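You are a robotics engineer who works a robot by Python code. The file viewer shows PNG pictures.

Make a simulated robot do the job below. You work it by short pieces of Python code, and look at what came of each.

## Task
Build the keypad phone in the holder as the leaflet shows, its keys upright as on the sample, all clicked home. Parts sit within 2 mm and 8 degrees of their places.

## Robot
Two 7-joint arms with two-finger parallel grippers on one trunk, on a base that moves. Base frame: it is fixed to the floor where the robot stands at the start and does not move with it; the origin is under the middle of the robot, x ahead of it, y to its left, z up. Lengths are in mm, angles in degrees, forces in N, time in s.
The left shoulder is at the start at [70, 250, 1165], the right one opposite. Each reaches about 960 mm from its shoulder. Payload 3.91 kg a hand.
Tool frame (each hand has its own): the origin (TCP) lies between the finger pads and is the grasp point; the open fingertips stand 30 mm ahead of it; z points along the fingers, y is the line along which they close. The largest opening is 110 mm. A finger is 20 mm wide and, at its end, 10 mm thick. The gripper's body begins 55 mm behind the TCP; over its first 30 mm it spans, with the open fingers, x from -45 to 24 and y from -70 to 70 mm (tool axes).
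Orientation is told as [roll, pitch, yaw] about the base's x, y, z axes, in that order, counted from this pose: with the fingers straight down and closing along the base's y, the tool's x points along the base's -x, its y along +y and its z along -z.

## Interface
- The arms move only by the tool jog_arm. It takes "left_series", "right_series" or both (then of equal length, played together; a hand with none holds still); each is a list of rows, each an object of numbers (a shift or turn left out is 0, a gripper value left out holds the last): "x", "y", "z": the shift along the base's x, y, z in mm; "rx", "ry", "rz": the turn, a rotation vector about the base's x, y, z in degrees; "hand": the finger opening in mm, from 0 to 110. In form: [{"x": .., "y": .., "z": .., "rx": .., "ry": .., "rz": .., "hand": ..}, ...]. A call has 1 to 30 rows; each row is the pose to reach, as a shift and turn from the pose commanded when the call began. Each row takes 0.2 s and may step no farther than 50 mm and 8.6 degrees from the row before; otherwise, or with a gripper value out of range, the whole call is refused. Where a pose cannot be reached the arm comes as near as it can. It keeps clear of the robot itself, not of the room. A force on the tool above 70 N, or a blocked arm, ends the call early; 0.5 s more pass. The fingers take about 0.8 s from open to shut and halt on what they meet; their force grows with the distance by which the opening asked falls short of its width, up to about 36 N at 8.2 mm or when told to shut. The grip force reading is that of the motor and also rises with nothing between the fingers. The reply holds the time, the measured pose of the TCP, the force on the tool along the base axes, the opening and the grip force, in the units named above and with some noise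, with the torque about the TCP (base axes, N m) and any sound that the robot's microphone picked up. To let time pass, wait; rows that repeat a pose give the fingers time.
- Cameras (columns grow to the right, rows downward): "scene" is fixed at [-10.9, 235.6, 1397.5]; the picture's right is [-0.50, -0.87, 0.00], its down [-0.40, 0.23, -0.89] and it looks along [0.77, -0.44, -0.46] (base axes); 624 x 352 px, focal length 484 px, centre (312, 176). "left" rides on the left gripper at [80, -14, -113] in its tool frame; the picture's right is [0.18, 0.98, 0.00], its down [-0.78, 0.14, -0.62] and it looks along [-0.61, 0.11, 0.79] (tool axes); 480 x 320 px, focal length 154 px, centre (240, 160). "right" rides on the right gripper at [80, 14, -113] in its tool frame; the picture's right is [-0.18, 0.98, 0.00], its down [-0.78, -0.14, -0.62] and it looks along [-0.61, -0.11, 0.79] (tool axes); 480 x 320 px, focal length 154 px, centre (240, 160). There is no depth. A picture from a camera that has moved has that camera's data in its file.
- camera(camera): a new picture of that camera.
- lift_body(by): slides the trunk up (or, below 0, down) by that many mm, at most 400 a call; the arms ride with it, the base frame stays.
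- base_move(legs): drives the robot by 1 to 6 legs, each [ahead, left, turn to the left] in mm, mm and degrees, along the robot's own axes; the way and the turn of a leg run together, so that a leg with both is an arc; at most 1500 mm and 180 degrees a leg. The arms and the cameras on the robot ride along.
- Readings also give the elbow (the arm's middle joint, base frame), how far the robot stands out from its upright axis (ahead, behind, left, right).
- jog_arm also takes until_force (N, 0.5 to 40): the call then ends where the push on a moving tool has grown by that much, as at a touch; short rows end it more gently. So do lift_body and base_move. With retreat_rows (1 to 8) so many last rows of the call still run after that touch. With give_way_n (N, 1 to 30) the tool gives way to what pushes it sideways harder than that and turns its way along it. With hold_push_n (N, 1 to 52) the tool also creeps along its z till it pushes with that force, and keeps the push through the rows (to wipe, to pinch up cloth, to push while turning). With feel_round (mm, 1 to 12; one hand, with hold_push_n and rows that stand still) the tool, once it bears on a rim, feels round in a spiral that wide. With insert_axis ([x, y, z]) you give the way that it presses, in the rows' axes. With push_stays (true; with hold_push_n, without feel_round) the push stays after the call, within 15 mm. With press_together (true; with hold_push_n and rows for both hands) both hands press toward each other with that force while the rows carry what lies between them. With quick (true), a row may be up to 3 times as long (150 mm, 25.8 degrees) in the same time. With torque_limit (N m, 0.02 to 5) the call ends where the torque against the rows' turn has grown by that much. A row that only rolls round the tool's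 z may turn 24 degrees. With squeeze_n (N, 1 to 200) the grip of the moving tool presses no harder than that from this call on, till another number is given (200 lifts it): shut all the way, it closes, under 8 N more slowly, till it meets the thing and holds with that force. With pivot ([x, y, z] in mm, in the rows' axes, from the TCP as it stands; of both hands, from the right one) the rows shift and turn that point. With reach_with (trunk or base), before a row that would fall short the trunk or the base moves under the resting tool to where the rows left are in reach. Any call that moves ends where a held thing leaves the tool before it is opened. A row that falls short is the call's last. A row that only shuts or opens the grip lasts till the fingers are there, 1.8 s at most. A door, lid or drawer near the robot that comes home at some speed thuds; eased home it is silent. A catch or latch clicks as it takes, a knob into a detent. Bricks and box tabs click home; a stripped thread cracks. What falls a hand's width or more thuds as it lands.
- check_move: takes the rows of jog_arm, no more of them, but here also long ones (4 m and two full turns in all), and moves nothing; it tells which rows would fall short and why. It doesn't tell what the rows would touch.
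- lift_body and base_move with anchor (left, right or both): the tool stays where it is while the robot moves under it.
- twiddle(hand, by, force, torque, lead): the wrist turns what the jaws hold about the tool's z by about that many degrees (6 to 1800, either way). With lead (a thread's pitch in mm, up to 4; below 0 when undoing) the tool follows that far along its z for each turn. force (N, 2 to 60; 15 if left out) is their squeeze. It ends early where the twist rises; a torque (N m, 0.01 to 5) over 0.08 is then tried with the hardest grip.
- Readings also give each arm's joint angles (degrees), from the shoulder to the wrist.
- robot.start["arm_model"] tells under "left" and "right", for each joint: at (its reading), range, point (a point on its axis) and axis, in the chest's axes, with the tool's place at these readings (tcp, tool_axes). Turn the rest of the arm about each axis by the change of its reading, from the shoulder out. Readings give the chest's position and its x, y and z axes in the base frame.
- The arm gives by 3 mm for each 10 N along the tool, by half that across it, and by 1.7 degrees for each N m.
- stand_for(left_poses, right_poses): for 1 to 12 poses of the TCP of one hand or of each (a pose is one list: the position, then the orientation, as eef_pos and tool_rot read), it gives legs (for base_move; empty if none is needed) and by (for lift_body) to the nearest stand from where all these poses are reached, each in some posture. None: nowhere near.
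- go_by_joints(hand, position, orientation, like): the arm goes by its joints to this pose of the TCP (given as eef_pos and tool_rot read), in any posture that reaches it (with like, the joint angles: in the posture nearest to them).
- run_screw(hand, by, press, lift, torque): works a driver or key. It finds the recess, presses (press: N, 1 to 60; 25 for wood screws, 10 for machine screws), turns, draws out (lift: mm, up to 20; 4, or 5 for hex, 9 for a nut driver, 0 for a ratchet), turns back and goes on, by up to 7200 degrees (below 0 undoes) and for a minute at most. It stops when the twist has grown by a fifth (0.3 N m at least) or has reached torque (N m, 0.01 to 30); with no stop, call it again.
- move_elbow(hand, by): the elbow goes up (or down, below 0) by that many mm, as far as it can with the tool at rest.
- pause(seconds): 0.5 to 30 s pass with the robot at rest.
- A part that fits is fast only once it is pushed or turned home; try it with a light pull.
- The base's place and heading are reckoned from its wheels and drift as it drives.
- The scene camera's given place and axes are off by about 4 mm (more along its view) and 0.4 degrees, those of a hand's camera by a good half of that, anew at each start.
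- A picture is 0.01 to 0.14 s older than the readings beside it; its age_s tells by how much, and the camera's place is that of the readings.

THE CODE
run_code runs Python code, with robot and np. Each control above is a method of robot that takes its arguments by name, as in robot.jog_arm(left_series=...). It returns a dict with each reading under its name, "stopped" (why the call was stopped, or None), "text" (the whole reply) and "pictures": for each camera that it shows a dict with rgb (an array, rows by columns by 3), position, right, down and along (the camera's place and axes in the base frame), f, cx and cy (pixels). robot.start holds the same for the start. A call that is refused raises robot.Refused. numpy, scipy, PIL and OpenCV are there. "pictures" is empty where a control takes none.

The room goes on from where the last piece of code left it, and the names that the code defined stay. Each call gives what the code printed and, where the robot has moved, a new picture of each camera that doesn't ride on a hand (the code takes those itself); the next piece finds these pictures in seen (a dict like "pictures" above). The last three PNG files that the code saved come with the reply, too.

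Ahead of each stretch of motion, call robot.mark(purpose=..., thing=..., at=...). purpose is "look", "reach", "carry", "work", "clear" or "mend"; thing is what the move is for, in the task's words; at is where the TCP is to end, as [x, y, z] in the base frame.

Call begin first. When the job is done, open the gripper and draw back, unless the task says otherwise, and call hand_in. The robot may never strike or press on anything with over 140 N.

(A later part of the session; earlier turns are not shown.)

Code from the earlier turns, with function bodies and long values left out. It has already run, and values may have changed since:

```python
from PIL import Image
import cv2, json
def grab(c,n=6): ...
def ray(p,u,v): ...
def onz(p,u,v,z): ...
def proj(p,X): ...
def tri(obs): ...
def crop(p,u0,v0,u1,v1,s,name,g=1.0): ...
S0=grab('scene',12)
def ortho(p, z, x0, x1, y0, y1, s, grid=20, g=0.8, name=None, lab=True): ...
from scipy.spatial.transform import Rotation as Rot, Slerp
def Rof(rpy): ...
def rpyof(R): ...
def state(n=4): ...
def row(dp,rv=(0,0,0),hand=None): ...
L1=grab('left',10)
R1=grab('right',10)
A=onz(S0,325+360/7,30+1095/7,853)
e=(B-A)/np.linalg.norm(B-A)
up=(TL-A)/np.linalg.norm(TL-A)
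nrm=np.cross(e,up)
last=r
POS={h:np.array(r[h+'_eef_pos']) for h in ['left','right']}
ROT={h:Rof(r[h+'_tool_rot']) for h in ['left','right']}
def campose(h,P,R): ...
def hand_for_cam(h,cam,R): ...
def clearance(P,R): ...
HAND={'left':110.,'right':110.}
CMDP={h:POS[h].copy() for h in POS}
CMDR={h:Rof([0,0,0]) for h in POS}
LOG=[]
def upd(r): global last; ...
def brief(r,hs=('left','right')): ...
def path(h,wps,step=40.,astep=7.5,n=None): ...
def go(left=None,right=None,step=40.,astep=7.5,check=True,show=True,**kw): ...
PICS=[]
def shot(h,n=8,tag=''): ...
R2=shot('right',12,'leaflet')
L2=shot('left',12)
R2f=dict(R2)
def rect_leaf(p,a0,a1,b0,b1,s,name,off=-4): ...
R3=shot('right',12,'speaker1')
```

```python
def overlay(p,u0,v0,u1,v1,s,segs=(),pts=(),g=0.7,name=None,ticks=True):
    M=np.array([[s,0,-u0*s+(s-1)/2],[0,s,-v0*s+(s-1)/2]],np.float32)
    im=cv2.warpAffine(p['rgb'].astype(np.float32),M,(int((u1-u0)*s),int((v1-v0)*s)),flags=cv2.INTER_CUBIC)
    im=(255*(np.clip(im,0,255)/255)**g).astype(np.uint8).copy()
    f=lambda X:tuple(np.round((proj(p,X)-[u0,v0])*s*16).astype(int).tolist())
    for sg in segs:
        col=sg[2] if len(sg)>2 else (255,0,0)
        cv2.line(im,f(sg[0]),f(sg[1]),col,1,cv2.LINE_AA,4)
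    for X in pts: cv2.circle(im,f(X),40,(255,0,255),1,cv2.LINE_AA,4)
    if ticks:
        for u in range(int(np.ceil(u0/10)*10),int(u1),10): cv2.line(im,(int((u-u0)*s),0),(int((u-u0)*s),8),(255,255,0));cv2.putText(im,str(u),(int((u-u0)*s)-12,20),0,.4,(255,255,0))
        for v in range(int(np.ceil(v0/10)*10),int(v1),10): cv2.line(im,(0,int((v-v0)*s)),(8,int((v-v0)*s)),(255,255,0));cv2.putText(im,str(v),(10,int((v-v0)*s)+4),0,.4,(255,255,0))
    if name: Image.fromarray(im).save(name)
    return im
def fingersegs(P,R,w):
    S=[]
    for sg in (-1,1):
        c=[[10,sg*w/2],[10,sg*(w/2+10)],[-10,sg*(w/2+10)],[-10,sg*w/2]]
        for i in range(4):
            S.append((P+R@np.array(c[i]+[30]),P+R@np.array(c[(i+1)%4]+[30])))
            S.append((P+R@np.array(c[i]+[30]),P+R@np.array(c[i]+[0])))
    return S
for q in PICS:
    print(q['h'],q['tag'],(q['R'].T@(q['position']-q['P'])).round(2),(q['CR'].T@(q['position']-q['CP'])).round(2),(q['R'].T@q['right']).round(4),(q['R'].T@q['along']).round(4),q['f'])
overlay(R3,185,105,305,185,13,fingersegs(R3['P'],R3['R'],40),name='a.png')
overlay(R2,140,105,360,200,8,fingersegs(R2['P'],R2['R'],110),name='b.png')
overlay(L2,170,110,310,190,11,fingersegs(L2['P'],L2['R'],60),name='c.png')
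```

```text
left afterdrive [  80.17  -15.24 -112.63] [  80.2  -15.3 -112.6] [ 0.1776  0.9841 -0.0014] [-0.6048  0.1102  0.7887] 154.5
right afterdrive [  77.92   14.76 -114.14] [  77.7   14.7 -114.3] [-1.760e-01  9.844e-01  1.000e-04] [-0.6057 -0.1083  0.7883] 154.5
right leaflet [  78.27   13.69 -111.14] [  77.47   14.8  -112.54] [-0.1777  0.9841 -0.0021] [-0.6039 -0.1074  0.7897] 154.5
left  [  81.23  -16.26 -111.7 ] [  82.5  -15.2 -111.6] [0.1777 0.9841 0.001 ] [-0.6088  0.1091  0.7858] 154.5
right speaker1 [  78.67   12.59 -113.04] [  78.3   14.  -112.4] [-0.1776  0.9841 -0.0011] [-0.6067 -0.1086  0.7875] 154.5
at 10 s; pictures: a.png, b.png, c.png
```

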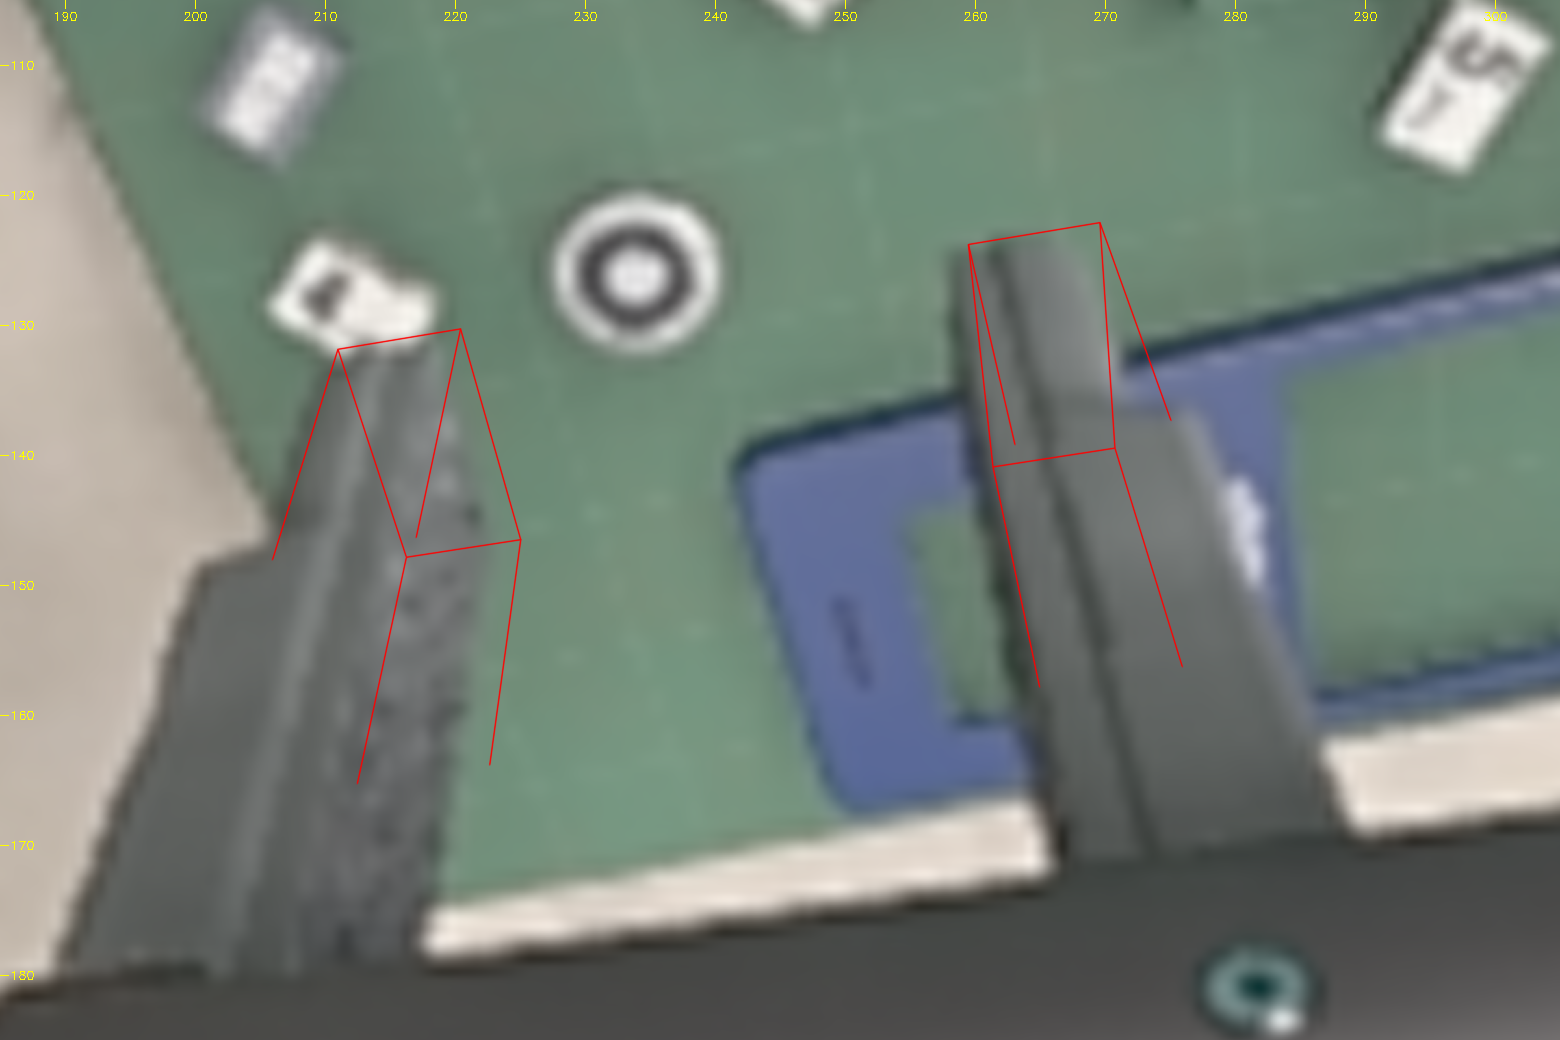

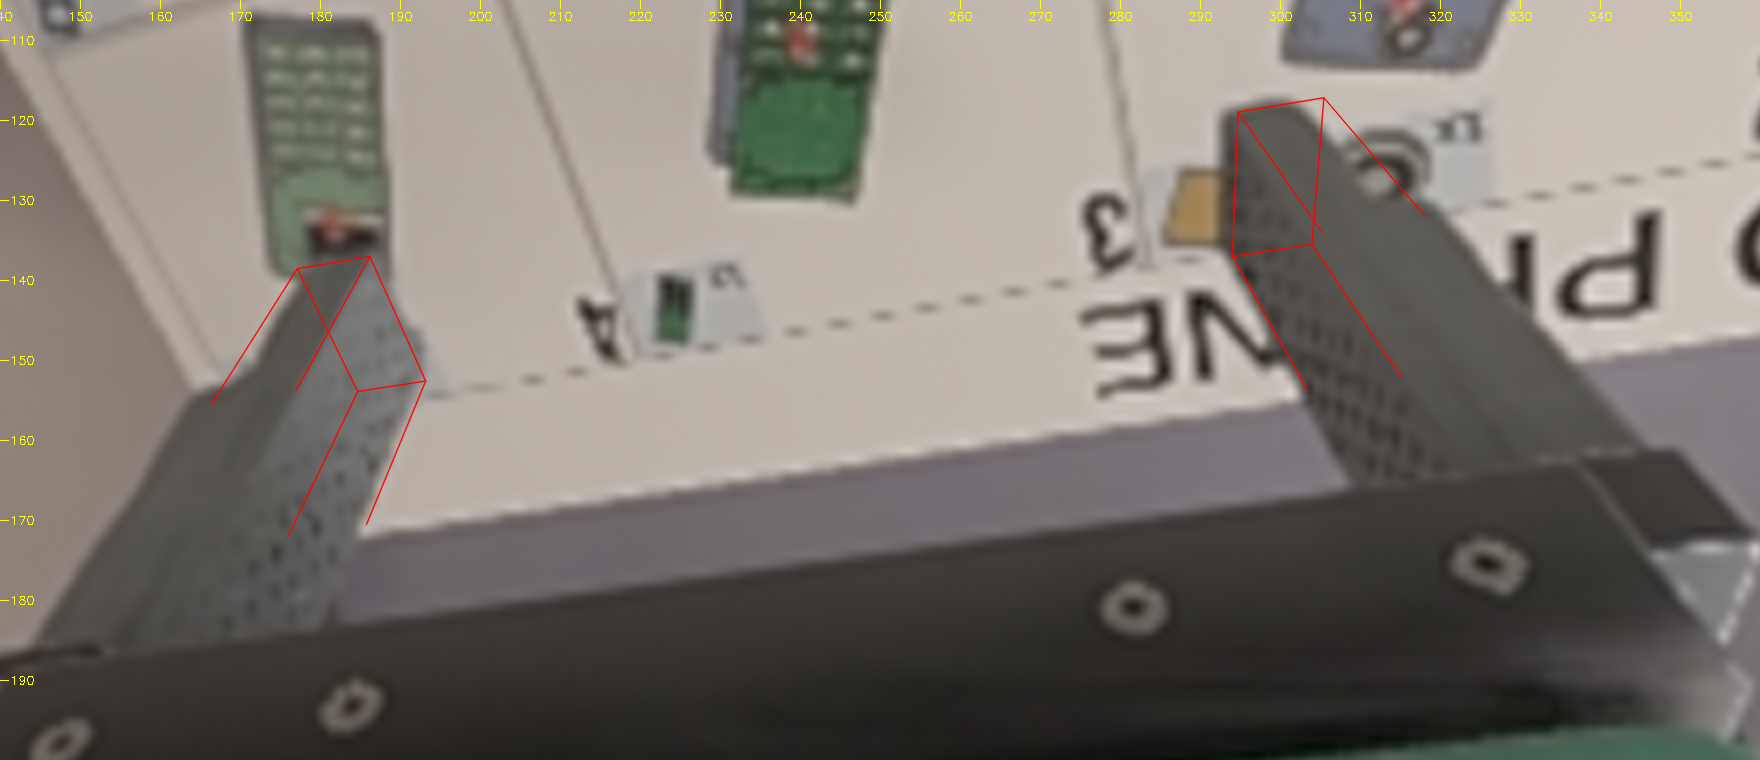

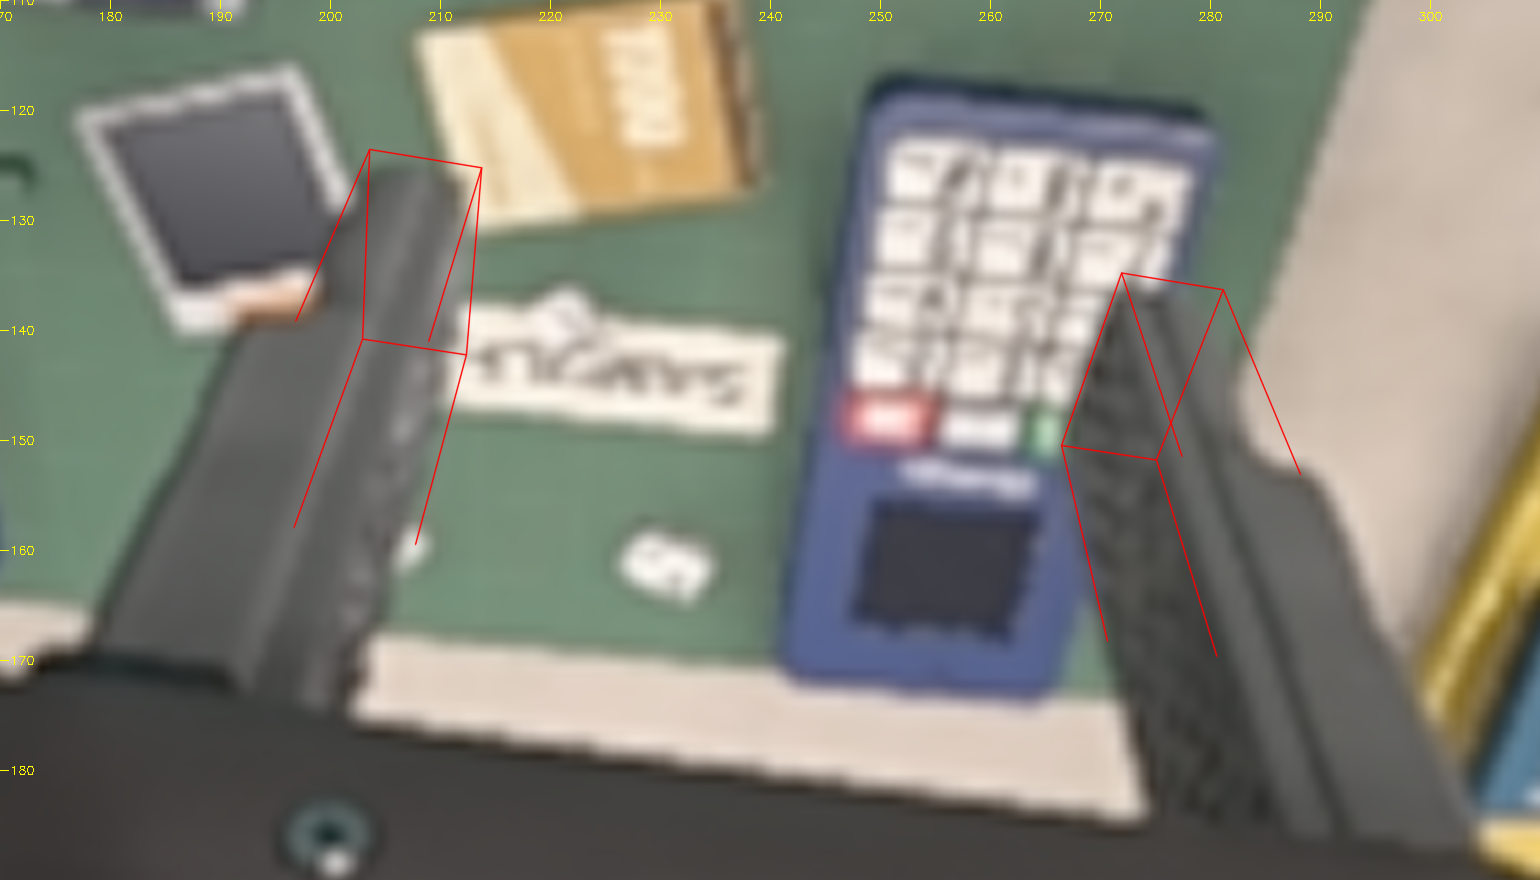

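```python
def hp(p,s=2.0):
    g=p['rgb'].astype(np.float32).mean(2); g=np.log(g+10)
    return cv2.GaussianBlur(g,(0,0),0.5)-cv2.GaussianBlur(g,(0,0),s)
R3=shot('right',40,'speaker1b'); PICS.pop(-2)
L2=shot('left',40,'b'); PICS.pop(-3)
print([(q['h'],q['tag']) for q in PICS])
for p,n in ((R3,'a.png'),(L2,'b.png')):
    q=dict(p);q['rgb']=np.repeat(np.clip(128+hp(p)*4000,0,255)[...,None],3,2)
    ortho(q,860,600,900,-280,170,3.5,name=n,g=1)
```

```text
[('left', 'afterdrive'), ('right', 'afterdrive'), ('right', 'leaflet'), ('right', 'speaker1b'), ('left', 'b')]
at 10 s; pictures: a.png, b.png
```

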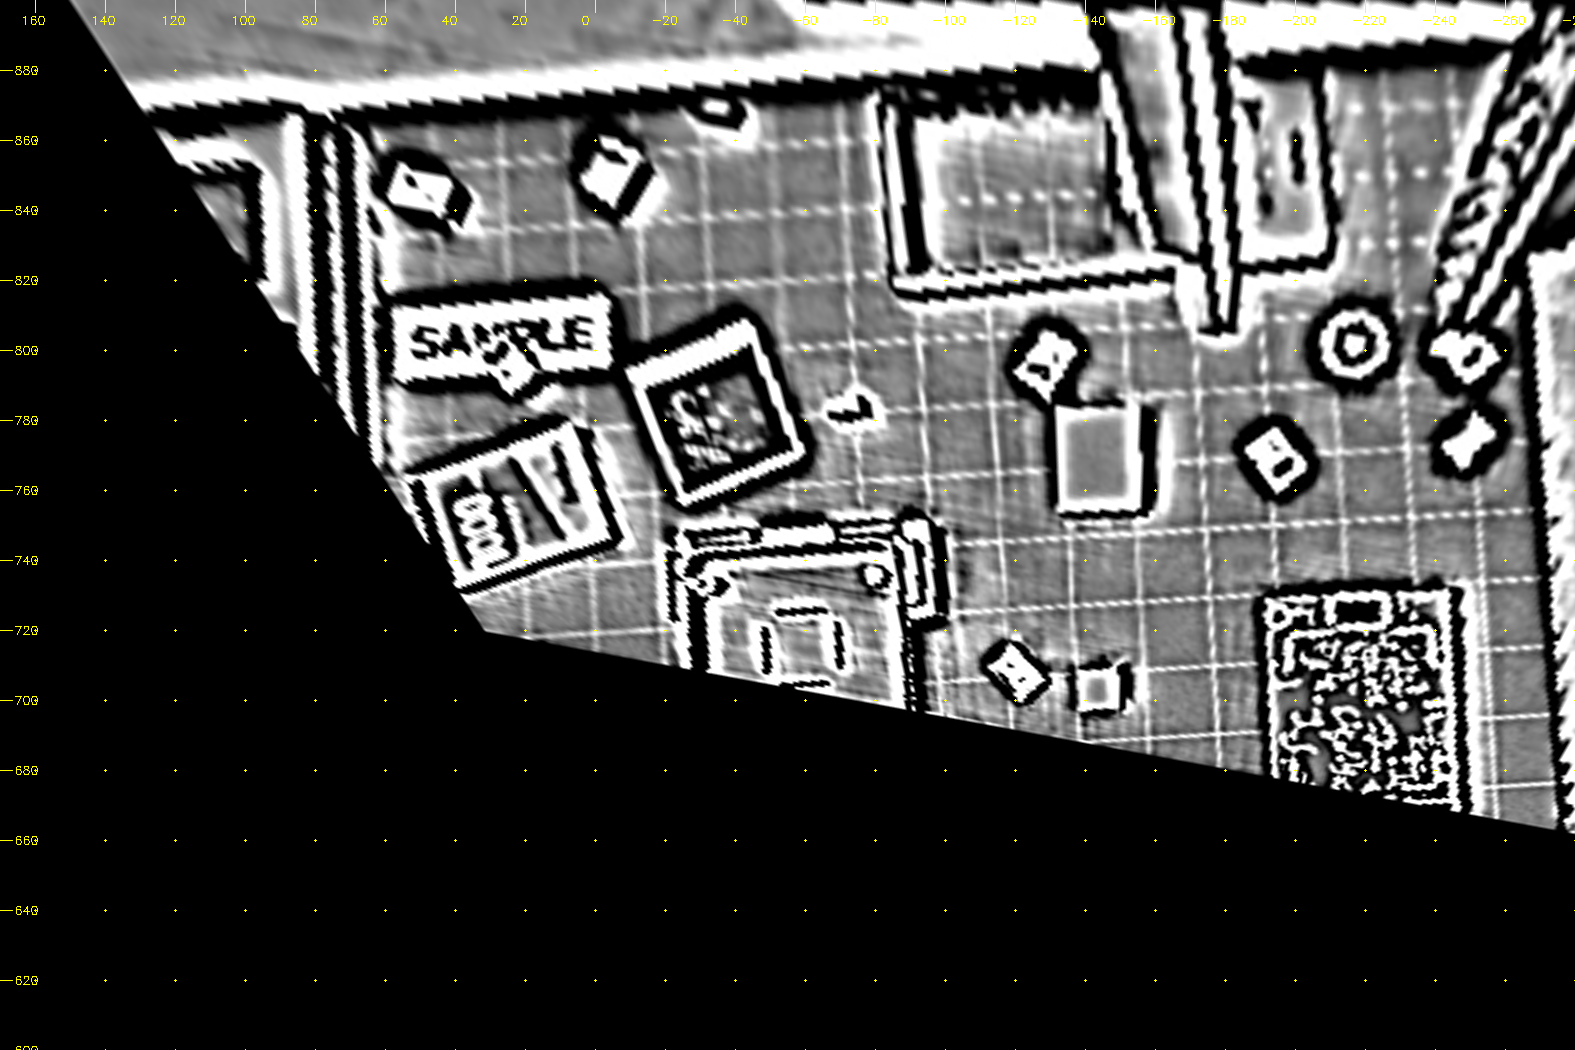

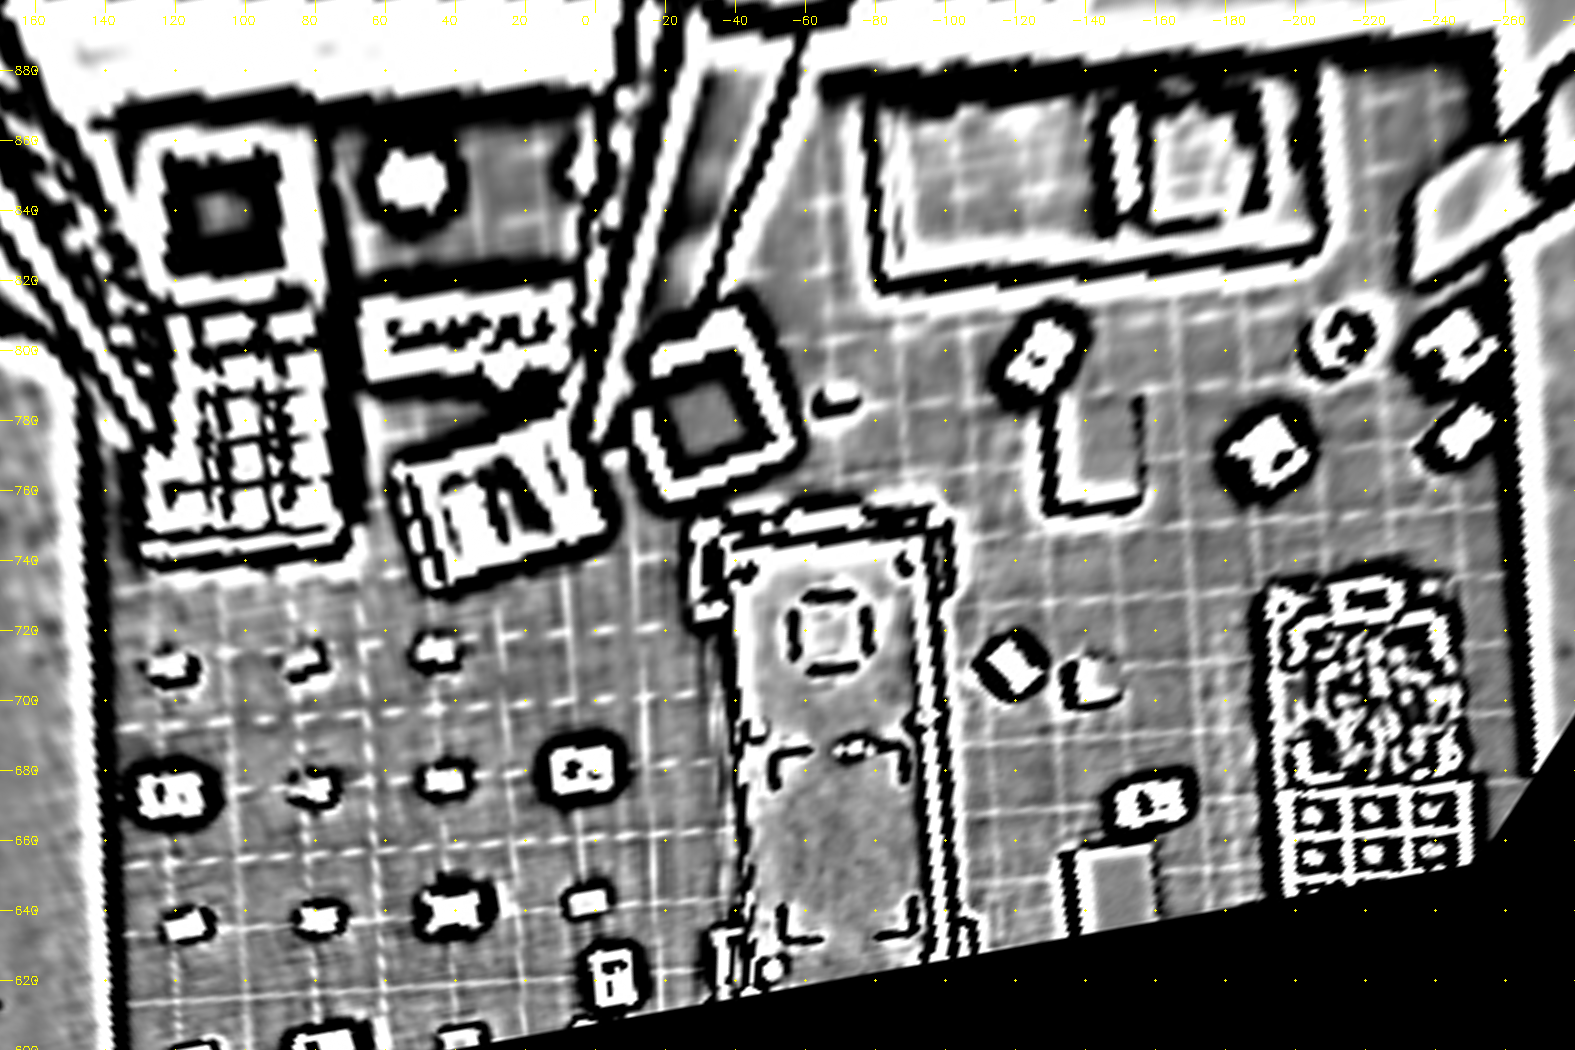

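```python
from scipy.optimize import least_squares
from scipy.ndimage import map_coordinates
def Rz(a): return Rot.from_euler('z',a,degrees=True).as_matrix()
# mat frame: origin on a grid crossing, on the top of the mat
MAT=dict(o=np.array([727.,-117.,856.]),R=Rz(3.1))
def tomat(p):
    q=dict(p); Rm=MAT['R']
    q['position']=Rm.T@(np.array(p['position'])-MAT['o'])
    for k in('right','down','along'): q[k]=Rm.T@np.array(p[k])
    return q
def camR(p):
    M=np.stack([p['right'],p['down'],p['along']],1); U,_,Vt=np.linalg.svd(M); return U@Vt
def perturb(p,x):
    q=dict(p); M=Rot.from_rotvec(x[3:6],degrees=True).as_matrix()@camR(p)
    q['position']=np.array(p['position'])+x[:3]; q['right'],q['down'],q['along']=M[:,0],M[:,1],M[:,2]
    if len(x)>6: q['f']=p['f']+x[6]
    return q
def matmask(p):
    im=cv2.GaussianBlur(p['rgb'].astype(np.float32),(0,0),0.6)+1
    r,g,b=im[...,0],im[...,1],im[...,2]
    m=(g/r>1.13)&(g/r<1.9)&(g/b>1.05)&(g/b<1.5)&(g>35)
    L=np.log(im.mean(2)+10); gx=cv2.Sobel(L,cv2.CV_32F,1,0)/8; gy=cv2.Sobel(L,cv2.CV_32F,0,1)/8
    m&=np.hypot(gx,gy)<0.045
    return cv2.erode(m.astype(np.uint8),np.ones((3,3),np.uint8))>0
GX=(-150,150);GY=(-150,270)
def gridobs(q,rng):
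    L=np.log(q['rgb'].astype(np.float32).mean(2)+10); mask=matmask(q)
    offs=np.arange(-rng-2.5,rng+2.51,0.25); al=np.linspace(-4,4,9); O=[]
    k=np.arange(-10,11)*0.25; ker=(1-(k/0.85)**2)*np.exp(-k**2/2/0.85**2); ker-=ker.mean()
    for ax in (0,1):
        lines=np.arange(-140,141,20) if ax==0 else np.arange(-140,261,20)
        along=np.arange(-135,266,10) if ax==0 else np.arange(-135,146,10)
        for a in lines:
            for b in along:
                X=np.array([a,b,0.]) if ax==0 else np.array([b,a,0.]); t=np.array([0,1.,0]) if ax==0 else np.array([1.,0,0])
                if (X-q['position'])@q['along']<30: continue
                uv=proj(q,X+al[:,None]*t)
                if uv[:,0].min()<7 or uv[:,0].max()>473 or uv[:,1].min()<3 or uv[:,1].max()>215: continue
                d=uv[-1]-uv[0]; d/=np.linalg.norm(d); n=np.array([-d[1],d[0]])
                sp=abs((proj(q,X+20*np.array([t[1],t[0],0]))-uv[4])@n)
                if sp<7: continue
                G=uv[:,None,:]+offs[None,:,None]*n-0.5
                if map_coordinates(mask.astype(np.float32),[G[...,1],G[...,0]],order=0).mean()<0.99: continue
                pr=map_coordinates(L,[G[...,1],G[...,0]],order=1).mean(0)
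                c=np.convolve(pr,ker,'valid'); o=offs[10:-10]; i=c.argmax()
                if i==0 or i==len(c)-1 or c[i]<0.02: continue
                dd=0.5*(c[i-1]-c[i+1])/(c[i-1]-2*c[i]+c[i+1])*0.25
                O.append((X,n,uv[4]+n*(o[i]+dd),c[i]))
    return O
def locate(p,fitf=False,verbose=True,init=None,rngs=(3.5,2,1.25)):
    q0=init if init is not None else tomat(p); q=q0; x=np.zeros(7 if fitf else 6)
    for rng in rngs:
        O=gridobs(q,rng)
        if len(O)<12: print('few grid obs',len(O)); return q0
        X=np.array([o[0] for o in O]);N=np.array([o[1] for o in O]);U=np.array([o[2] for o in O])
        def res(x):
            r=((proj(perturb(q0,x),X)-U)*N).sum(1)/0.2
            return np.r_[r,x[:3]/4,x[3:6]/0.4]
        s=least_squares(res,x,loss='soft_l1' if rng>3 else 'cauchy',f_scale=1.5); x=s.x; q=perturb(q0,x)
    r=s.fun[:len(O)]*0.2; cov=np.linalg.inv(s.jac.T@s.jac)
    if verbose: print(p.get('h'),p.get('tag'),'n',len(O),'mad %.3f'%(np.median(abs(r))*1.48),'x',x.round(2),'sd',np.sqrt(np.diag(cov)).round(2))
    q['obs']=(X,N,U,r); return q
qs=[locate(p) for p in PICS if p['tag']!='leaflet']
qs2=[locate(p,True) for p in PICS if p['tag']!='leaflet']
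im=Image.fromarray(np.vstack([overlay(q,0,0,480,200,3.5,pts=q['obs'][0]) for q in qs[2:4]]));im.save('a.png')
```

```text
left afterdrive n 111 mad 0.129 x [-3.02 -4.99 -0.27 -0.23 -0.51 -0.32] sd [1.56 0.62 0.62 0.1  0.23 0.05]
right afterdrive n 27 mad 0.230 x [ 0.39 -3.65  0.91  0.14 -0.04 -0.4 ] sd [2.24 1.78 2.03 0.26 0.28 0.13]
right speaker1b n 155 mad 0.128 x [-0.22 -2.32  0.16  0.21 -0.16 -0.27] sd [0.32 0.23 0.2  0.05 0.09 0.03]
left b n 229 mad 0.158 x [ 0.06 -3.22 -0.24 -0.05  0.05 -0.4 ] sd [0.48 0.29 0.18 0.06 0.1  0.02]
left afterdrive n 114 mad 0.131 x [-3.57 -4.81  0.21 -0.29 -0.49 -0.34  0.66] sd [2.07 0.65 0.89 0.12 0.24 0.04 0.74]
right afterdrive n 27 mad 0.200 x [ 1.06 -3.57  0.32  0.1  -0.03 -0.42 -0.49] sd [3.11 1.79 2.63 0.29 0.29 0.14 1.49]
right speaker1b n 155 mad 0.122 x [-0.79 -2.32  0.5   0.24 -0.22 -0.26  0.57] sd [0.56 0.23 0.35 0.06 0.1  0.03 0.45]
left b n 229 mad 0.165 x [-1.27 -3.13  0.59 -0.09 -0.06 -0.42  1.  ] sd [0.68 0.31 0.41 0.06 0.11 0.02 0.41]
at 10 s; pictures: a.png
```

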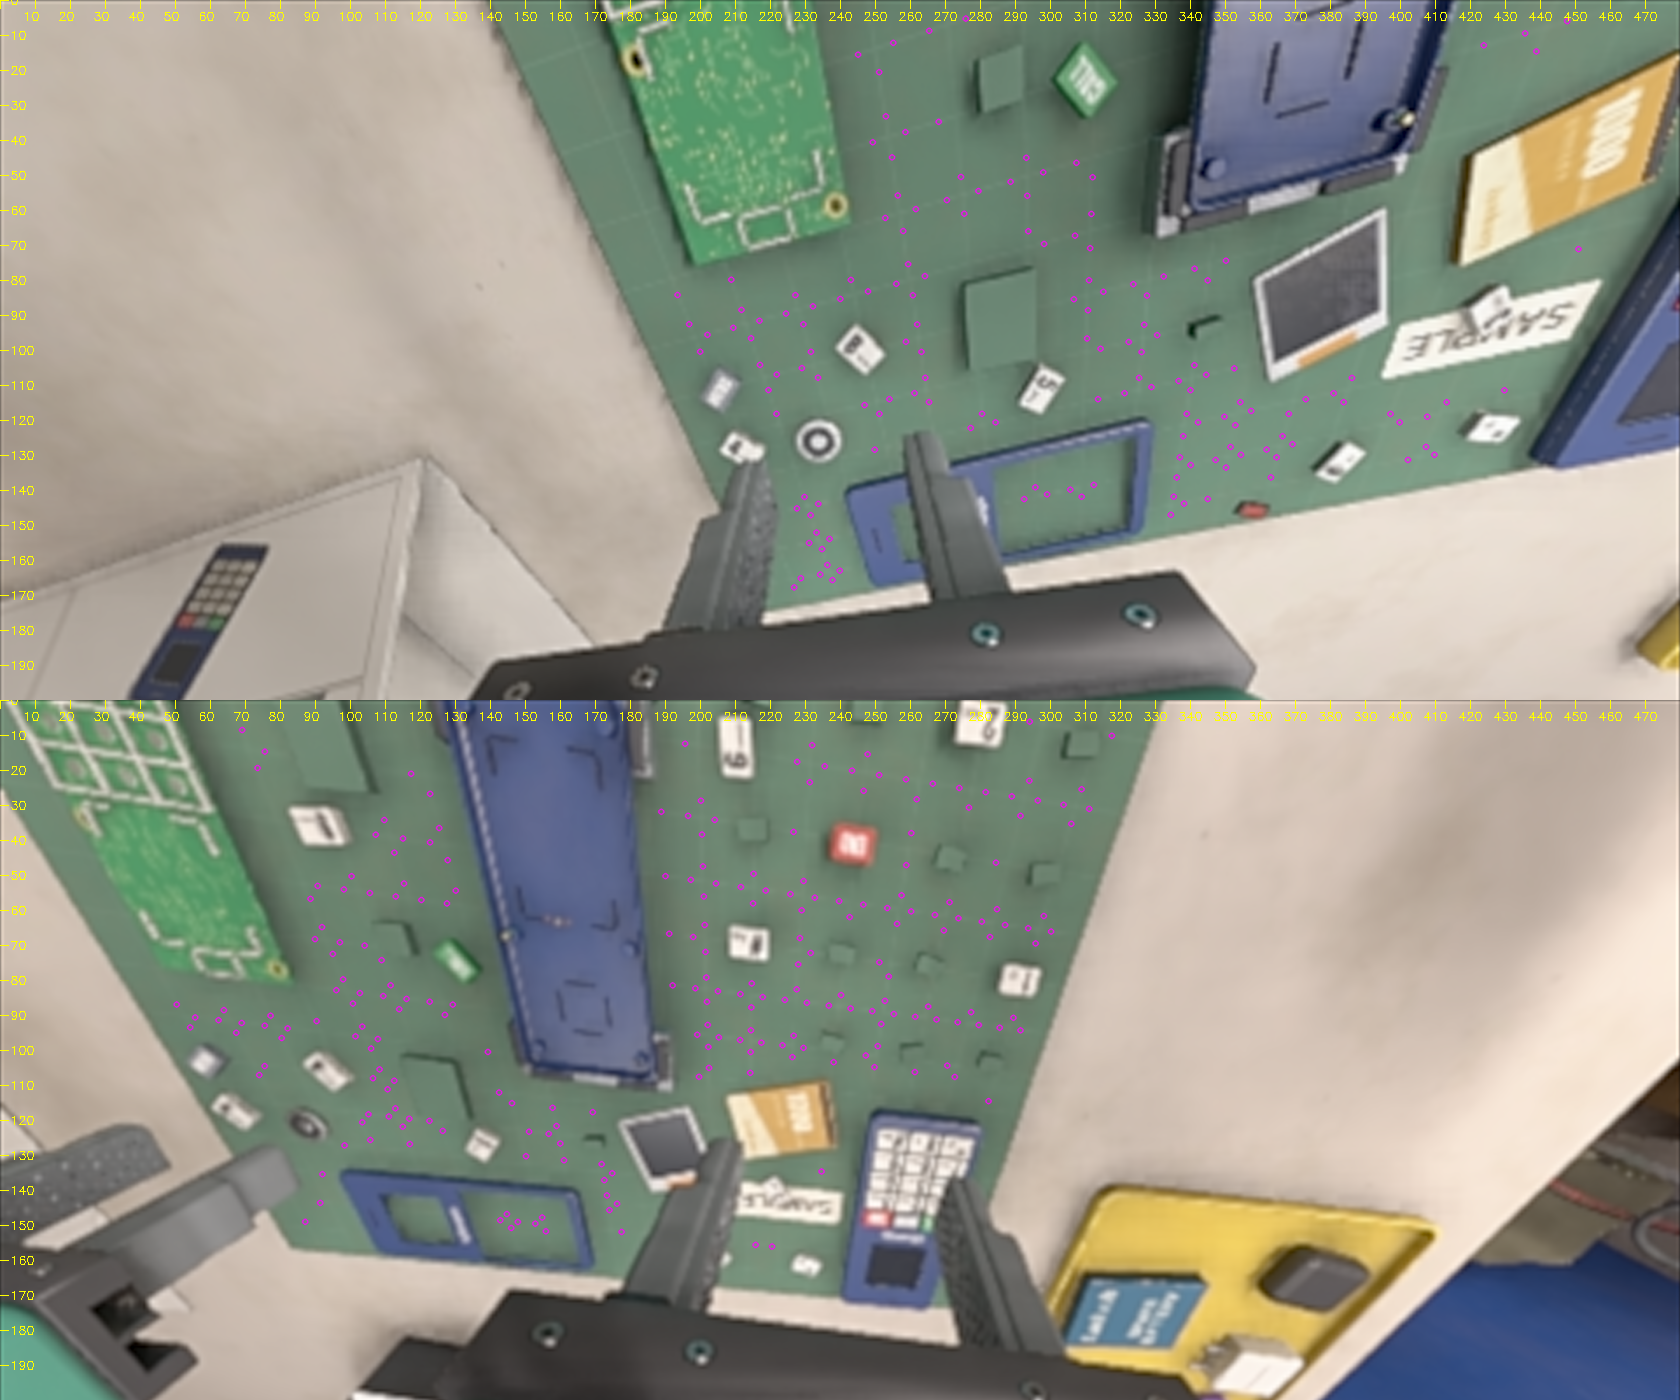

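```python
GX=(-150,150)
ps=[p for p in PICS if p['tag']!='leaflet']
Rm=Rz(3.45)
os_=[np.array(p['position'])-Rm@q['position'] for p,q in zip(ps,qs)]
print(np.round(os_,2))
MAT=dict(o=np.mean(os_[2:],0),R=Rm); print(MAT['o'])
qL1,qR1,qR3,qL2=[locate(p) for p in ps]
def mo(q,z,x0,x1,y0,y1,s,name=None,grid=10,g=0.75): return ortho(q,z,x0,x1,y0,y1,s,grid=grid,g=g,name=name)
def save(ims,name,ax=1): Image.fromarray(np.concatenate(ims,ax)).save(name)
save([mo(qR3,4,20,110,-150,-50,9),mo(qL2,4,20,110,-150,-50,9)],'a.png')
save([mo(qR3,20,-60,40,10,100,9),mo(qL2,20,-60,40,10,100,9)],'b.png')
```

```text
[[ 731.01 -112.09  856.27]
 [ 725.68 -112.14  855.09]
 [ 726.63 -114.55  855.84]
 [ 727.67 -113.24  856.24]]
[ 727.14871317 -113.89191244  856.03962281]
left afterdrive n 111 mad 0.134 x [-3.85 -1.57 -0.18 -0.23 -0.5   0.02] sd [1.57 0.62 0.62 0.1  0.23 0.04]
right afterdrive n 27 mad 0.233 x [ 0.94 -1.64  1.01  0.12 -0.08 -0.09] sd [2.26 1.67 1.95 0.24 0.29 0.13]
right speaker1b n 155 mad 0.129 x [ 0.56  0.62  0.2   0.21 -0.16  0.08] sd [0.32 0.23 0.2  0.05 0.09 0.03]
left b n 228 mad 0.157 x [-0.61 -0.69 -0.21 -0.04  0.04 -0.05] sd [0.47 0.3  0.18 0.06 0.1  0.02]
at 10 s; pictures: a.png, b.png
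```

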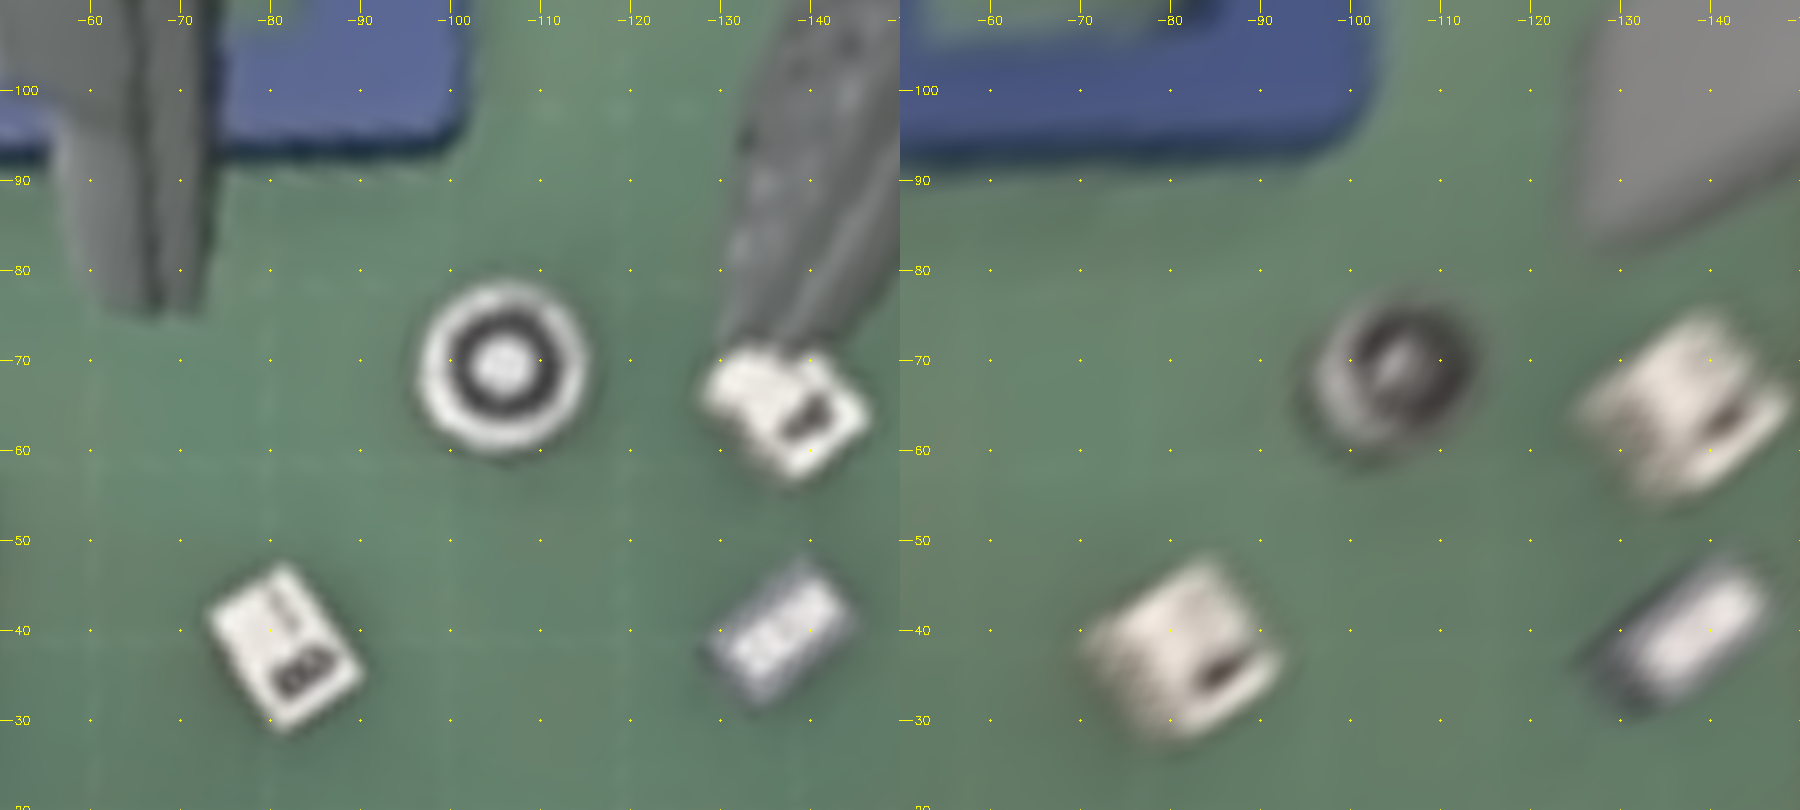

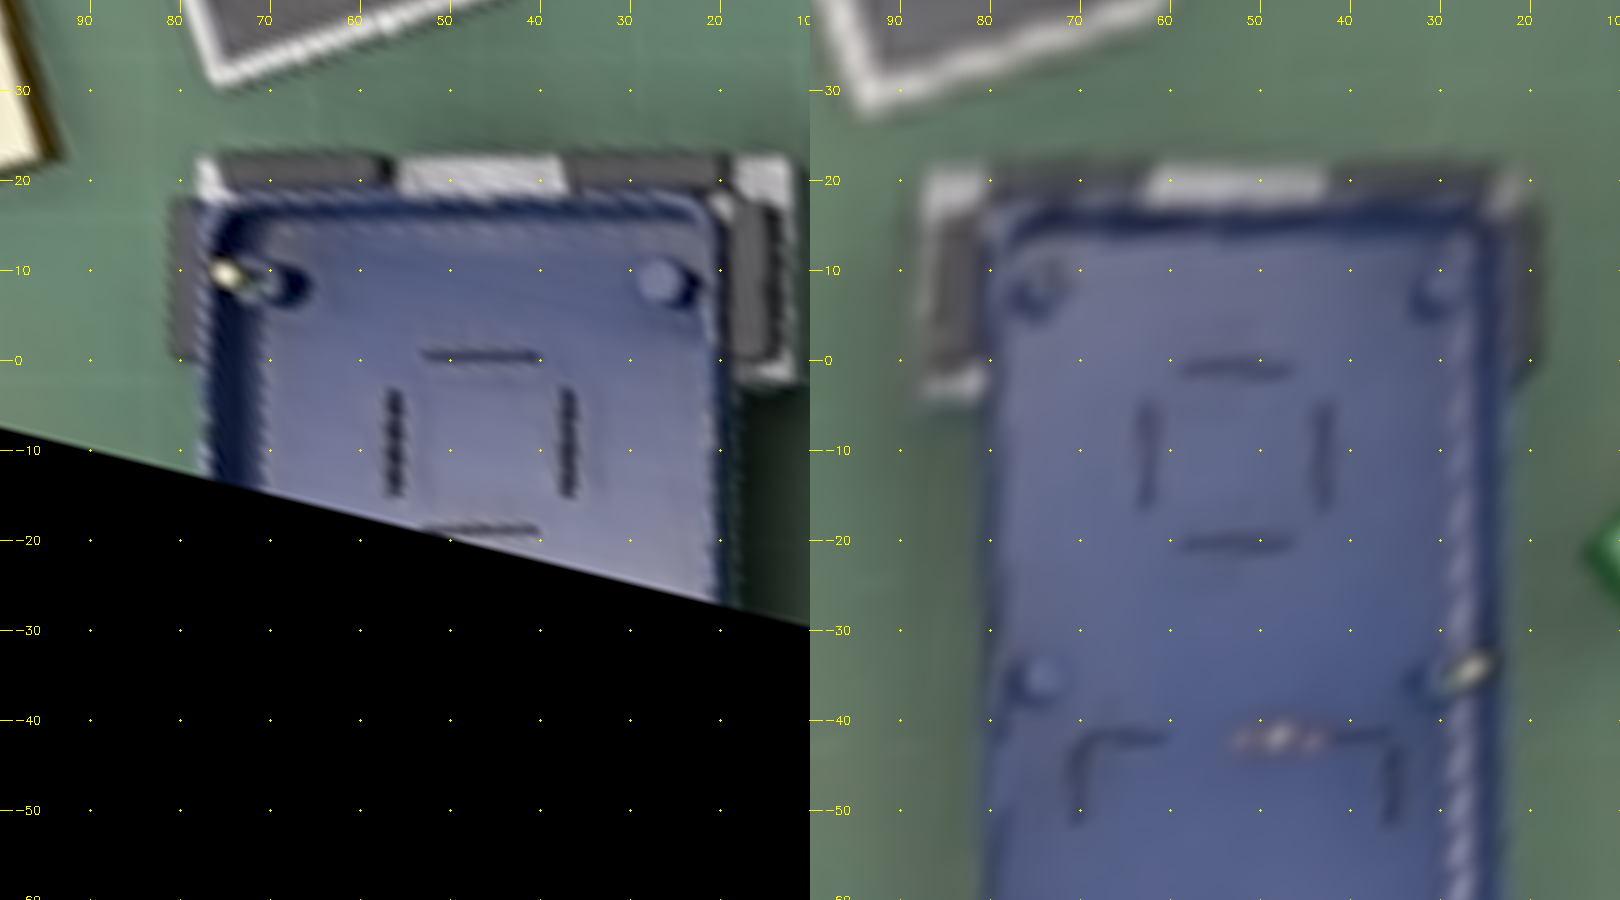

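```python
def meanmount(h):
    ps=[p for p in PICS if p['h']==h]
    c=np.mean([p['R'].T@(p['position']-p['P']) for p in ps],0)
    M=Rot.from_matrix(np.array([p['R'].T@camR(p) for p in ps])).mean().as_matrix()
    return c,M
HE={h:meanmount(h) for h in('left','right')}
HE['right']=(np.array([78.3,14.3,-113.]),HE['right'][1]); HE['left']=(np.array([80.7,-15.,-112.5]),HE['left'][1])
def tool_of(q):
    c,M=HE[q['h']]; R=camR(q)@M.T; return q['position']-R@c,R
def b2m(P,R=None):
    return MAT['R'].T@(np.asarray(P)-MAT['o']) if R is None else (MAT['R'].T@(np.asarray(P)-MAT['o']),MAT['R'].T@R)
def m2b(P): return MAT['R']@np.asarray(P,float)+MAT['o']
OFF={'left':np.zeros(3),'right':np.zeros(3)}   # seen minus commanded, mat axes
def see(h,tag='',n=24,use=True):
    p=shot(h,n,tag); q=locate(p); p['q']=q
    P,R=tool_of(q); q['TP'],q['TR']=P,R; cP,cR=b2m(p['CP'],p['CR'])
    print('  tcp(mat)',P.round(2),'rpy',rpyof(R).round(2),'| seen-cmd',(P-cP).round(2),(rpyof(R)-rpyof(cR)).round(2),'| seen-read',(P-b2m(p['P'])).round(2))
    if use: OFF[h]=P-cP
    return q
def W(h,P,yaw=None,hand=None,rp=(0,0)):
    R=None if yaw is None else MAT['R']@Rof([rp[0],rp[1],yaw])
    return (m2b(np.asarray(P,float)-OFF[h]),R,hand)
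def tri_o(items):
    return tri([(q,*proj(q,np.array(X,float))) for q,X in items])
for q in (qR3,qL2):
    P,R=tool_of(q);cP,cR=b2m(q['CP'],q['CR']);print(q['h'],P.round(2),rpyof(R).round(2),(P-cP).round(2),(P-b2m(q['P'])).round(2)); OFF[q['h']]=P-cP
print('spk',tri_o([(qR3,(69.3,-105.9,4)),(qL2,(69.7,-106.5,4))]))
print('8',tri_o([(qR3,(35,-83.8,4)),(qL2,(35.3,-85.7,4))]))
print('post',tri_o([(qR3,(8.8,26.7,20)),(qL2,(7.8,30,20))]))
print('holder top',tri_o([(qR3,(20.3,46.3,20)),(qL2,(19.6,52.3,20))]))
for yaw in (30,35,40):
    w=W('right',[69.3,-105.9,31],yaw)
    rows,_,_,_=path('right',[w]);print(yaw,robot.check_move(right_series=rows)['text'])
```

```text
right [ 53.41 -94.08  93.98] [ 0.2  -0.34 -3.7 ] [1.15 0.35 0.02] [ 0.59 -0.62  0.52]
left [  0.62 163.52 152.77] [-0.09 -0.1  -3.4 ] [-2.11 -0.51 -1.19] [-1.   -2.08 -0.79]
spk (array([  69.14603471, -105.78861423,    4.67420999]), [0.1446925540430579, 0.14469255404304557])
8 (array([ 34.34653703, -83.70896015,   6.17488312]), [0.014274523550585639, 0.014274523550586747])
post (array([ 9.17269463, 28.38980741, 16.79020641]), [0.2006482134462201, 0.20064821344622583])
holder top (array([21.7674056 , 49.98677582, 14.40243574]), [0.12190932243659441, 0.12190932243658466])
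30 every row is in reach
35 every row is in reach
40 every row is in reach
at 10 s; pictures: scene
```

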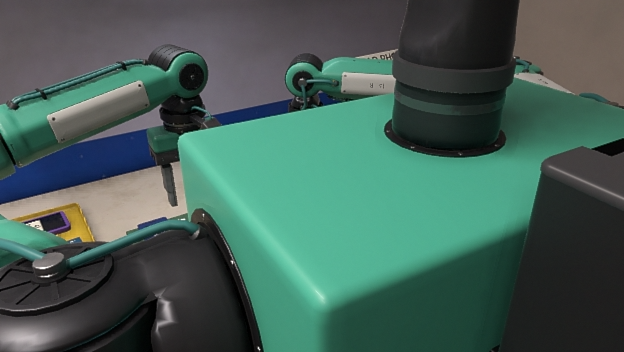

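```python
robot.mark(purpose='reach',thing='speaker',at=m2b([69.2,-105.8,31]).tolist())
r=go(right=[W('right',[69.2,-105.8,43],37,25)],step=25)
q=see('right','spk_hover')
def ring(c,r,z,n=24,col=(255,0,0)):
    P=[np.array([c[0]+r*np.cos(a),c[1]+r*np.sin(a),z]) for a in np.linspace(0,2*np.pi,n+1)]
    return [(P[i],P[i+1],col) for i in range(n)]
def foot(P,R,w,z,col=(0,255,255)):
    S=[]
    for sg in (-1,1):
        c=[[10,sg*w/2],[10,sg*(w/2+10)],[-10,sg*(w/2+10)],[-10,sg*w/2]]
        c=[P+R@np.array(k+[30]) for k in c]; c=[np.array([k[0],k[1],z]) for k in c]
        S+=[(c[i],c[(i+1)%4],col) for i in range(4)]
    return S
overlay(q,190,85,300,165,13,fingersegs(q['TP'],q['TR'],q['w'])+ring((69.2,-105.8),9,4.5)+foot(q['TP'],q['TR'],25,0),name='a.png')
overlay(q,0,0,480,200,4,name='b.png')
```

```text
t 12.1 stopped: None
  right [802.6, -210.8, 900.1] [0.0, 0.0, 40.1] F [0.1, 0.9, -0.7] M [0.0, -0.02, 0.01] w 24.8 gf 0.2 J [80.1, 39.2, -86.3, 91.0, -98.0, 87.4, -168.6]
  >> right joints allow a turn about the tool's z of: [340.0, 0.0]
right spk_hover n 116 mad 0.143 x [ 2.15 -0.9  -0.12  0.29  0.09  0.  ] sd [0.23 0.13 0.16 0.05 0.07 0.02]
  tcp(mat) [  70.35 -104.91   44.68] rpy [ 0.17 -0.06 36.78] | seen-cmd [2.3  1.24 1.7 ] [ 0.17 -0.06 -0.22] | seen-read [ 0.87 -3.64  0.62]
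at 12 s; pictures: scene, a.png, b.png
```

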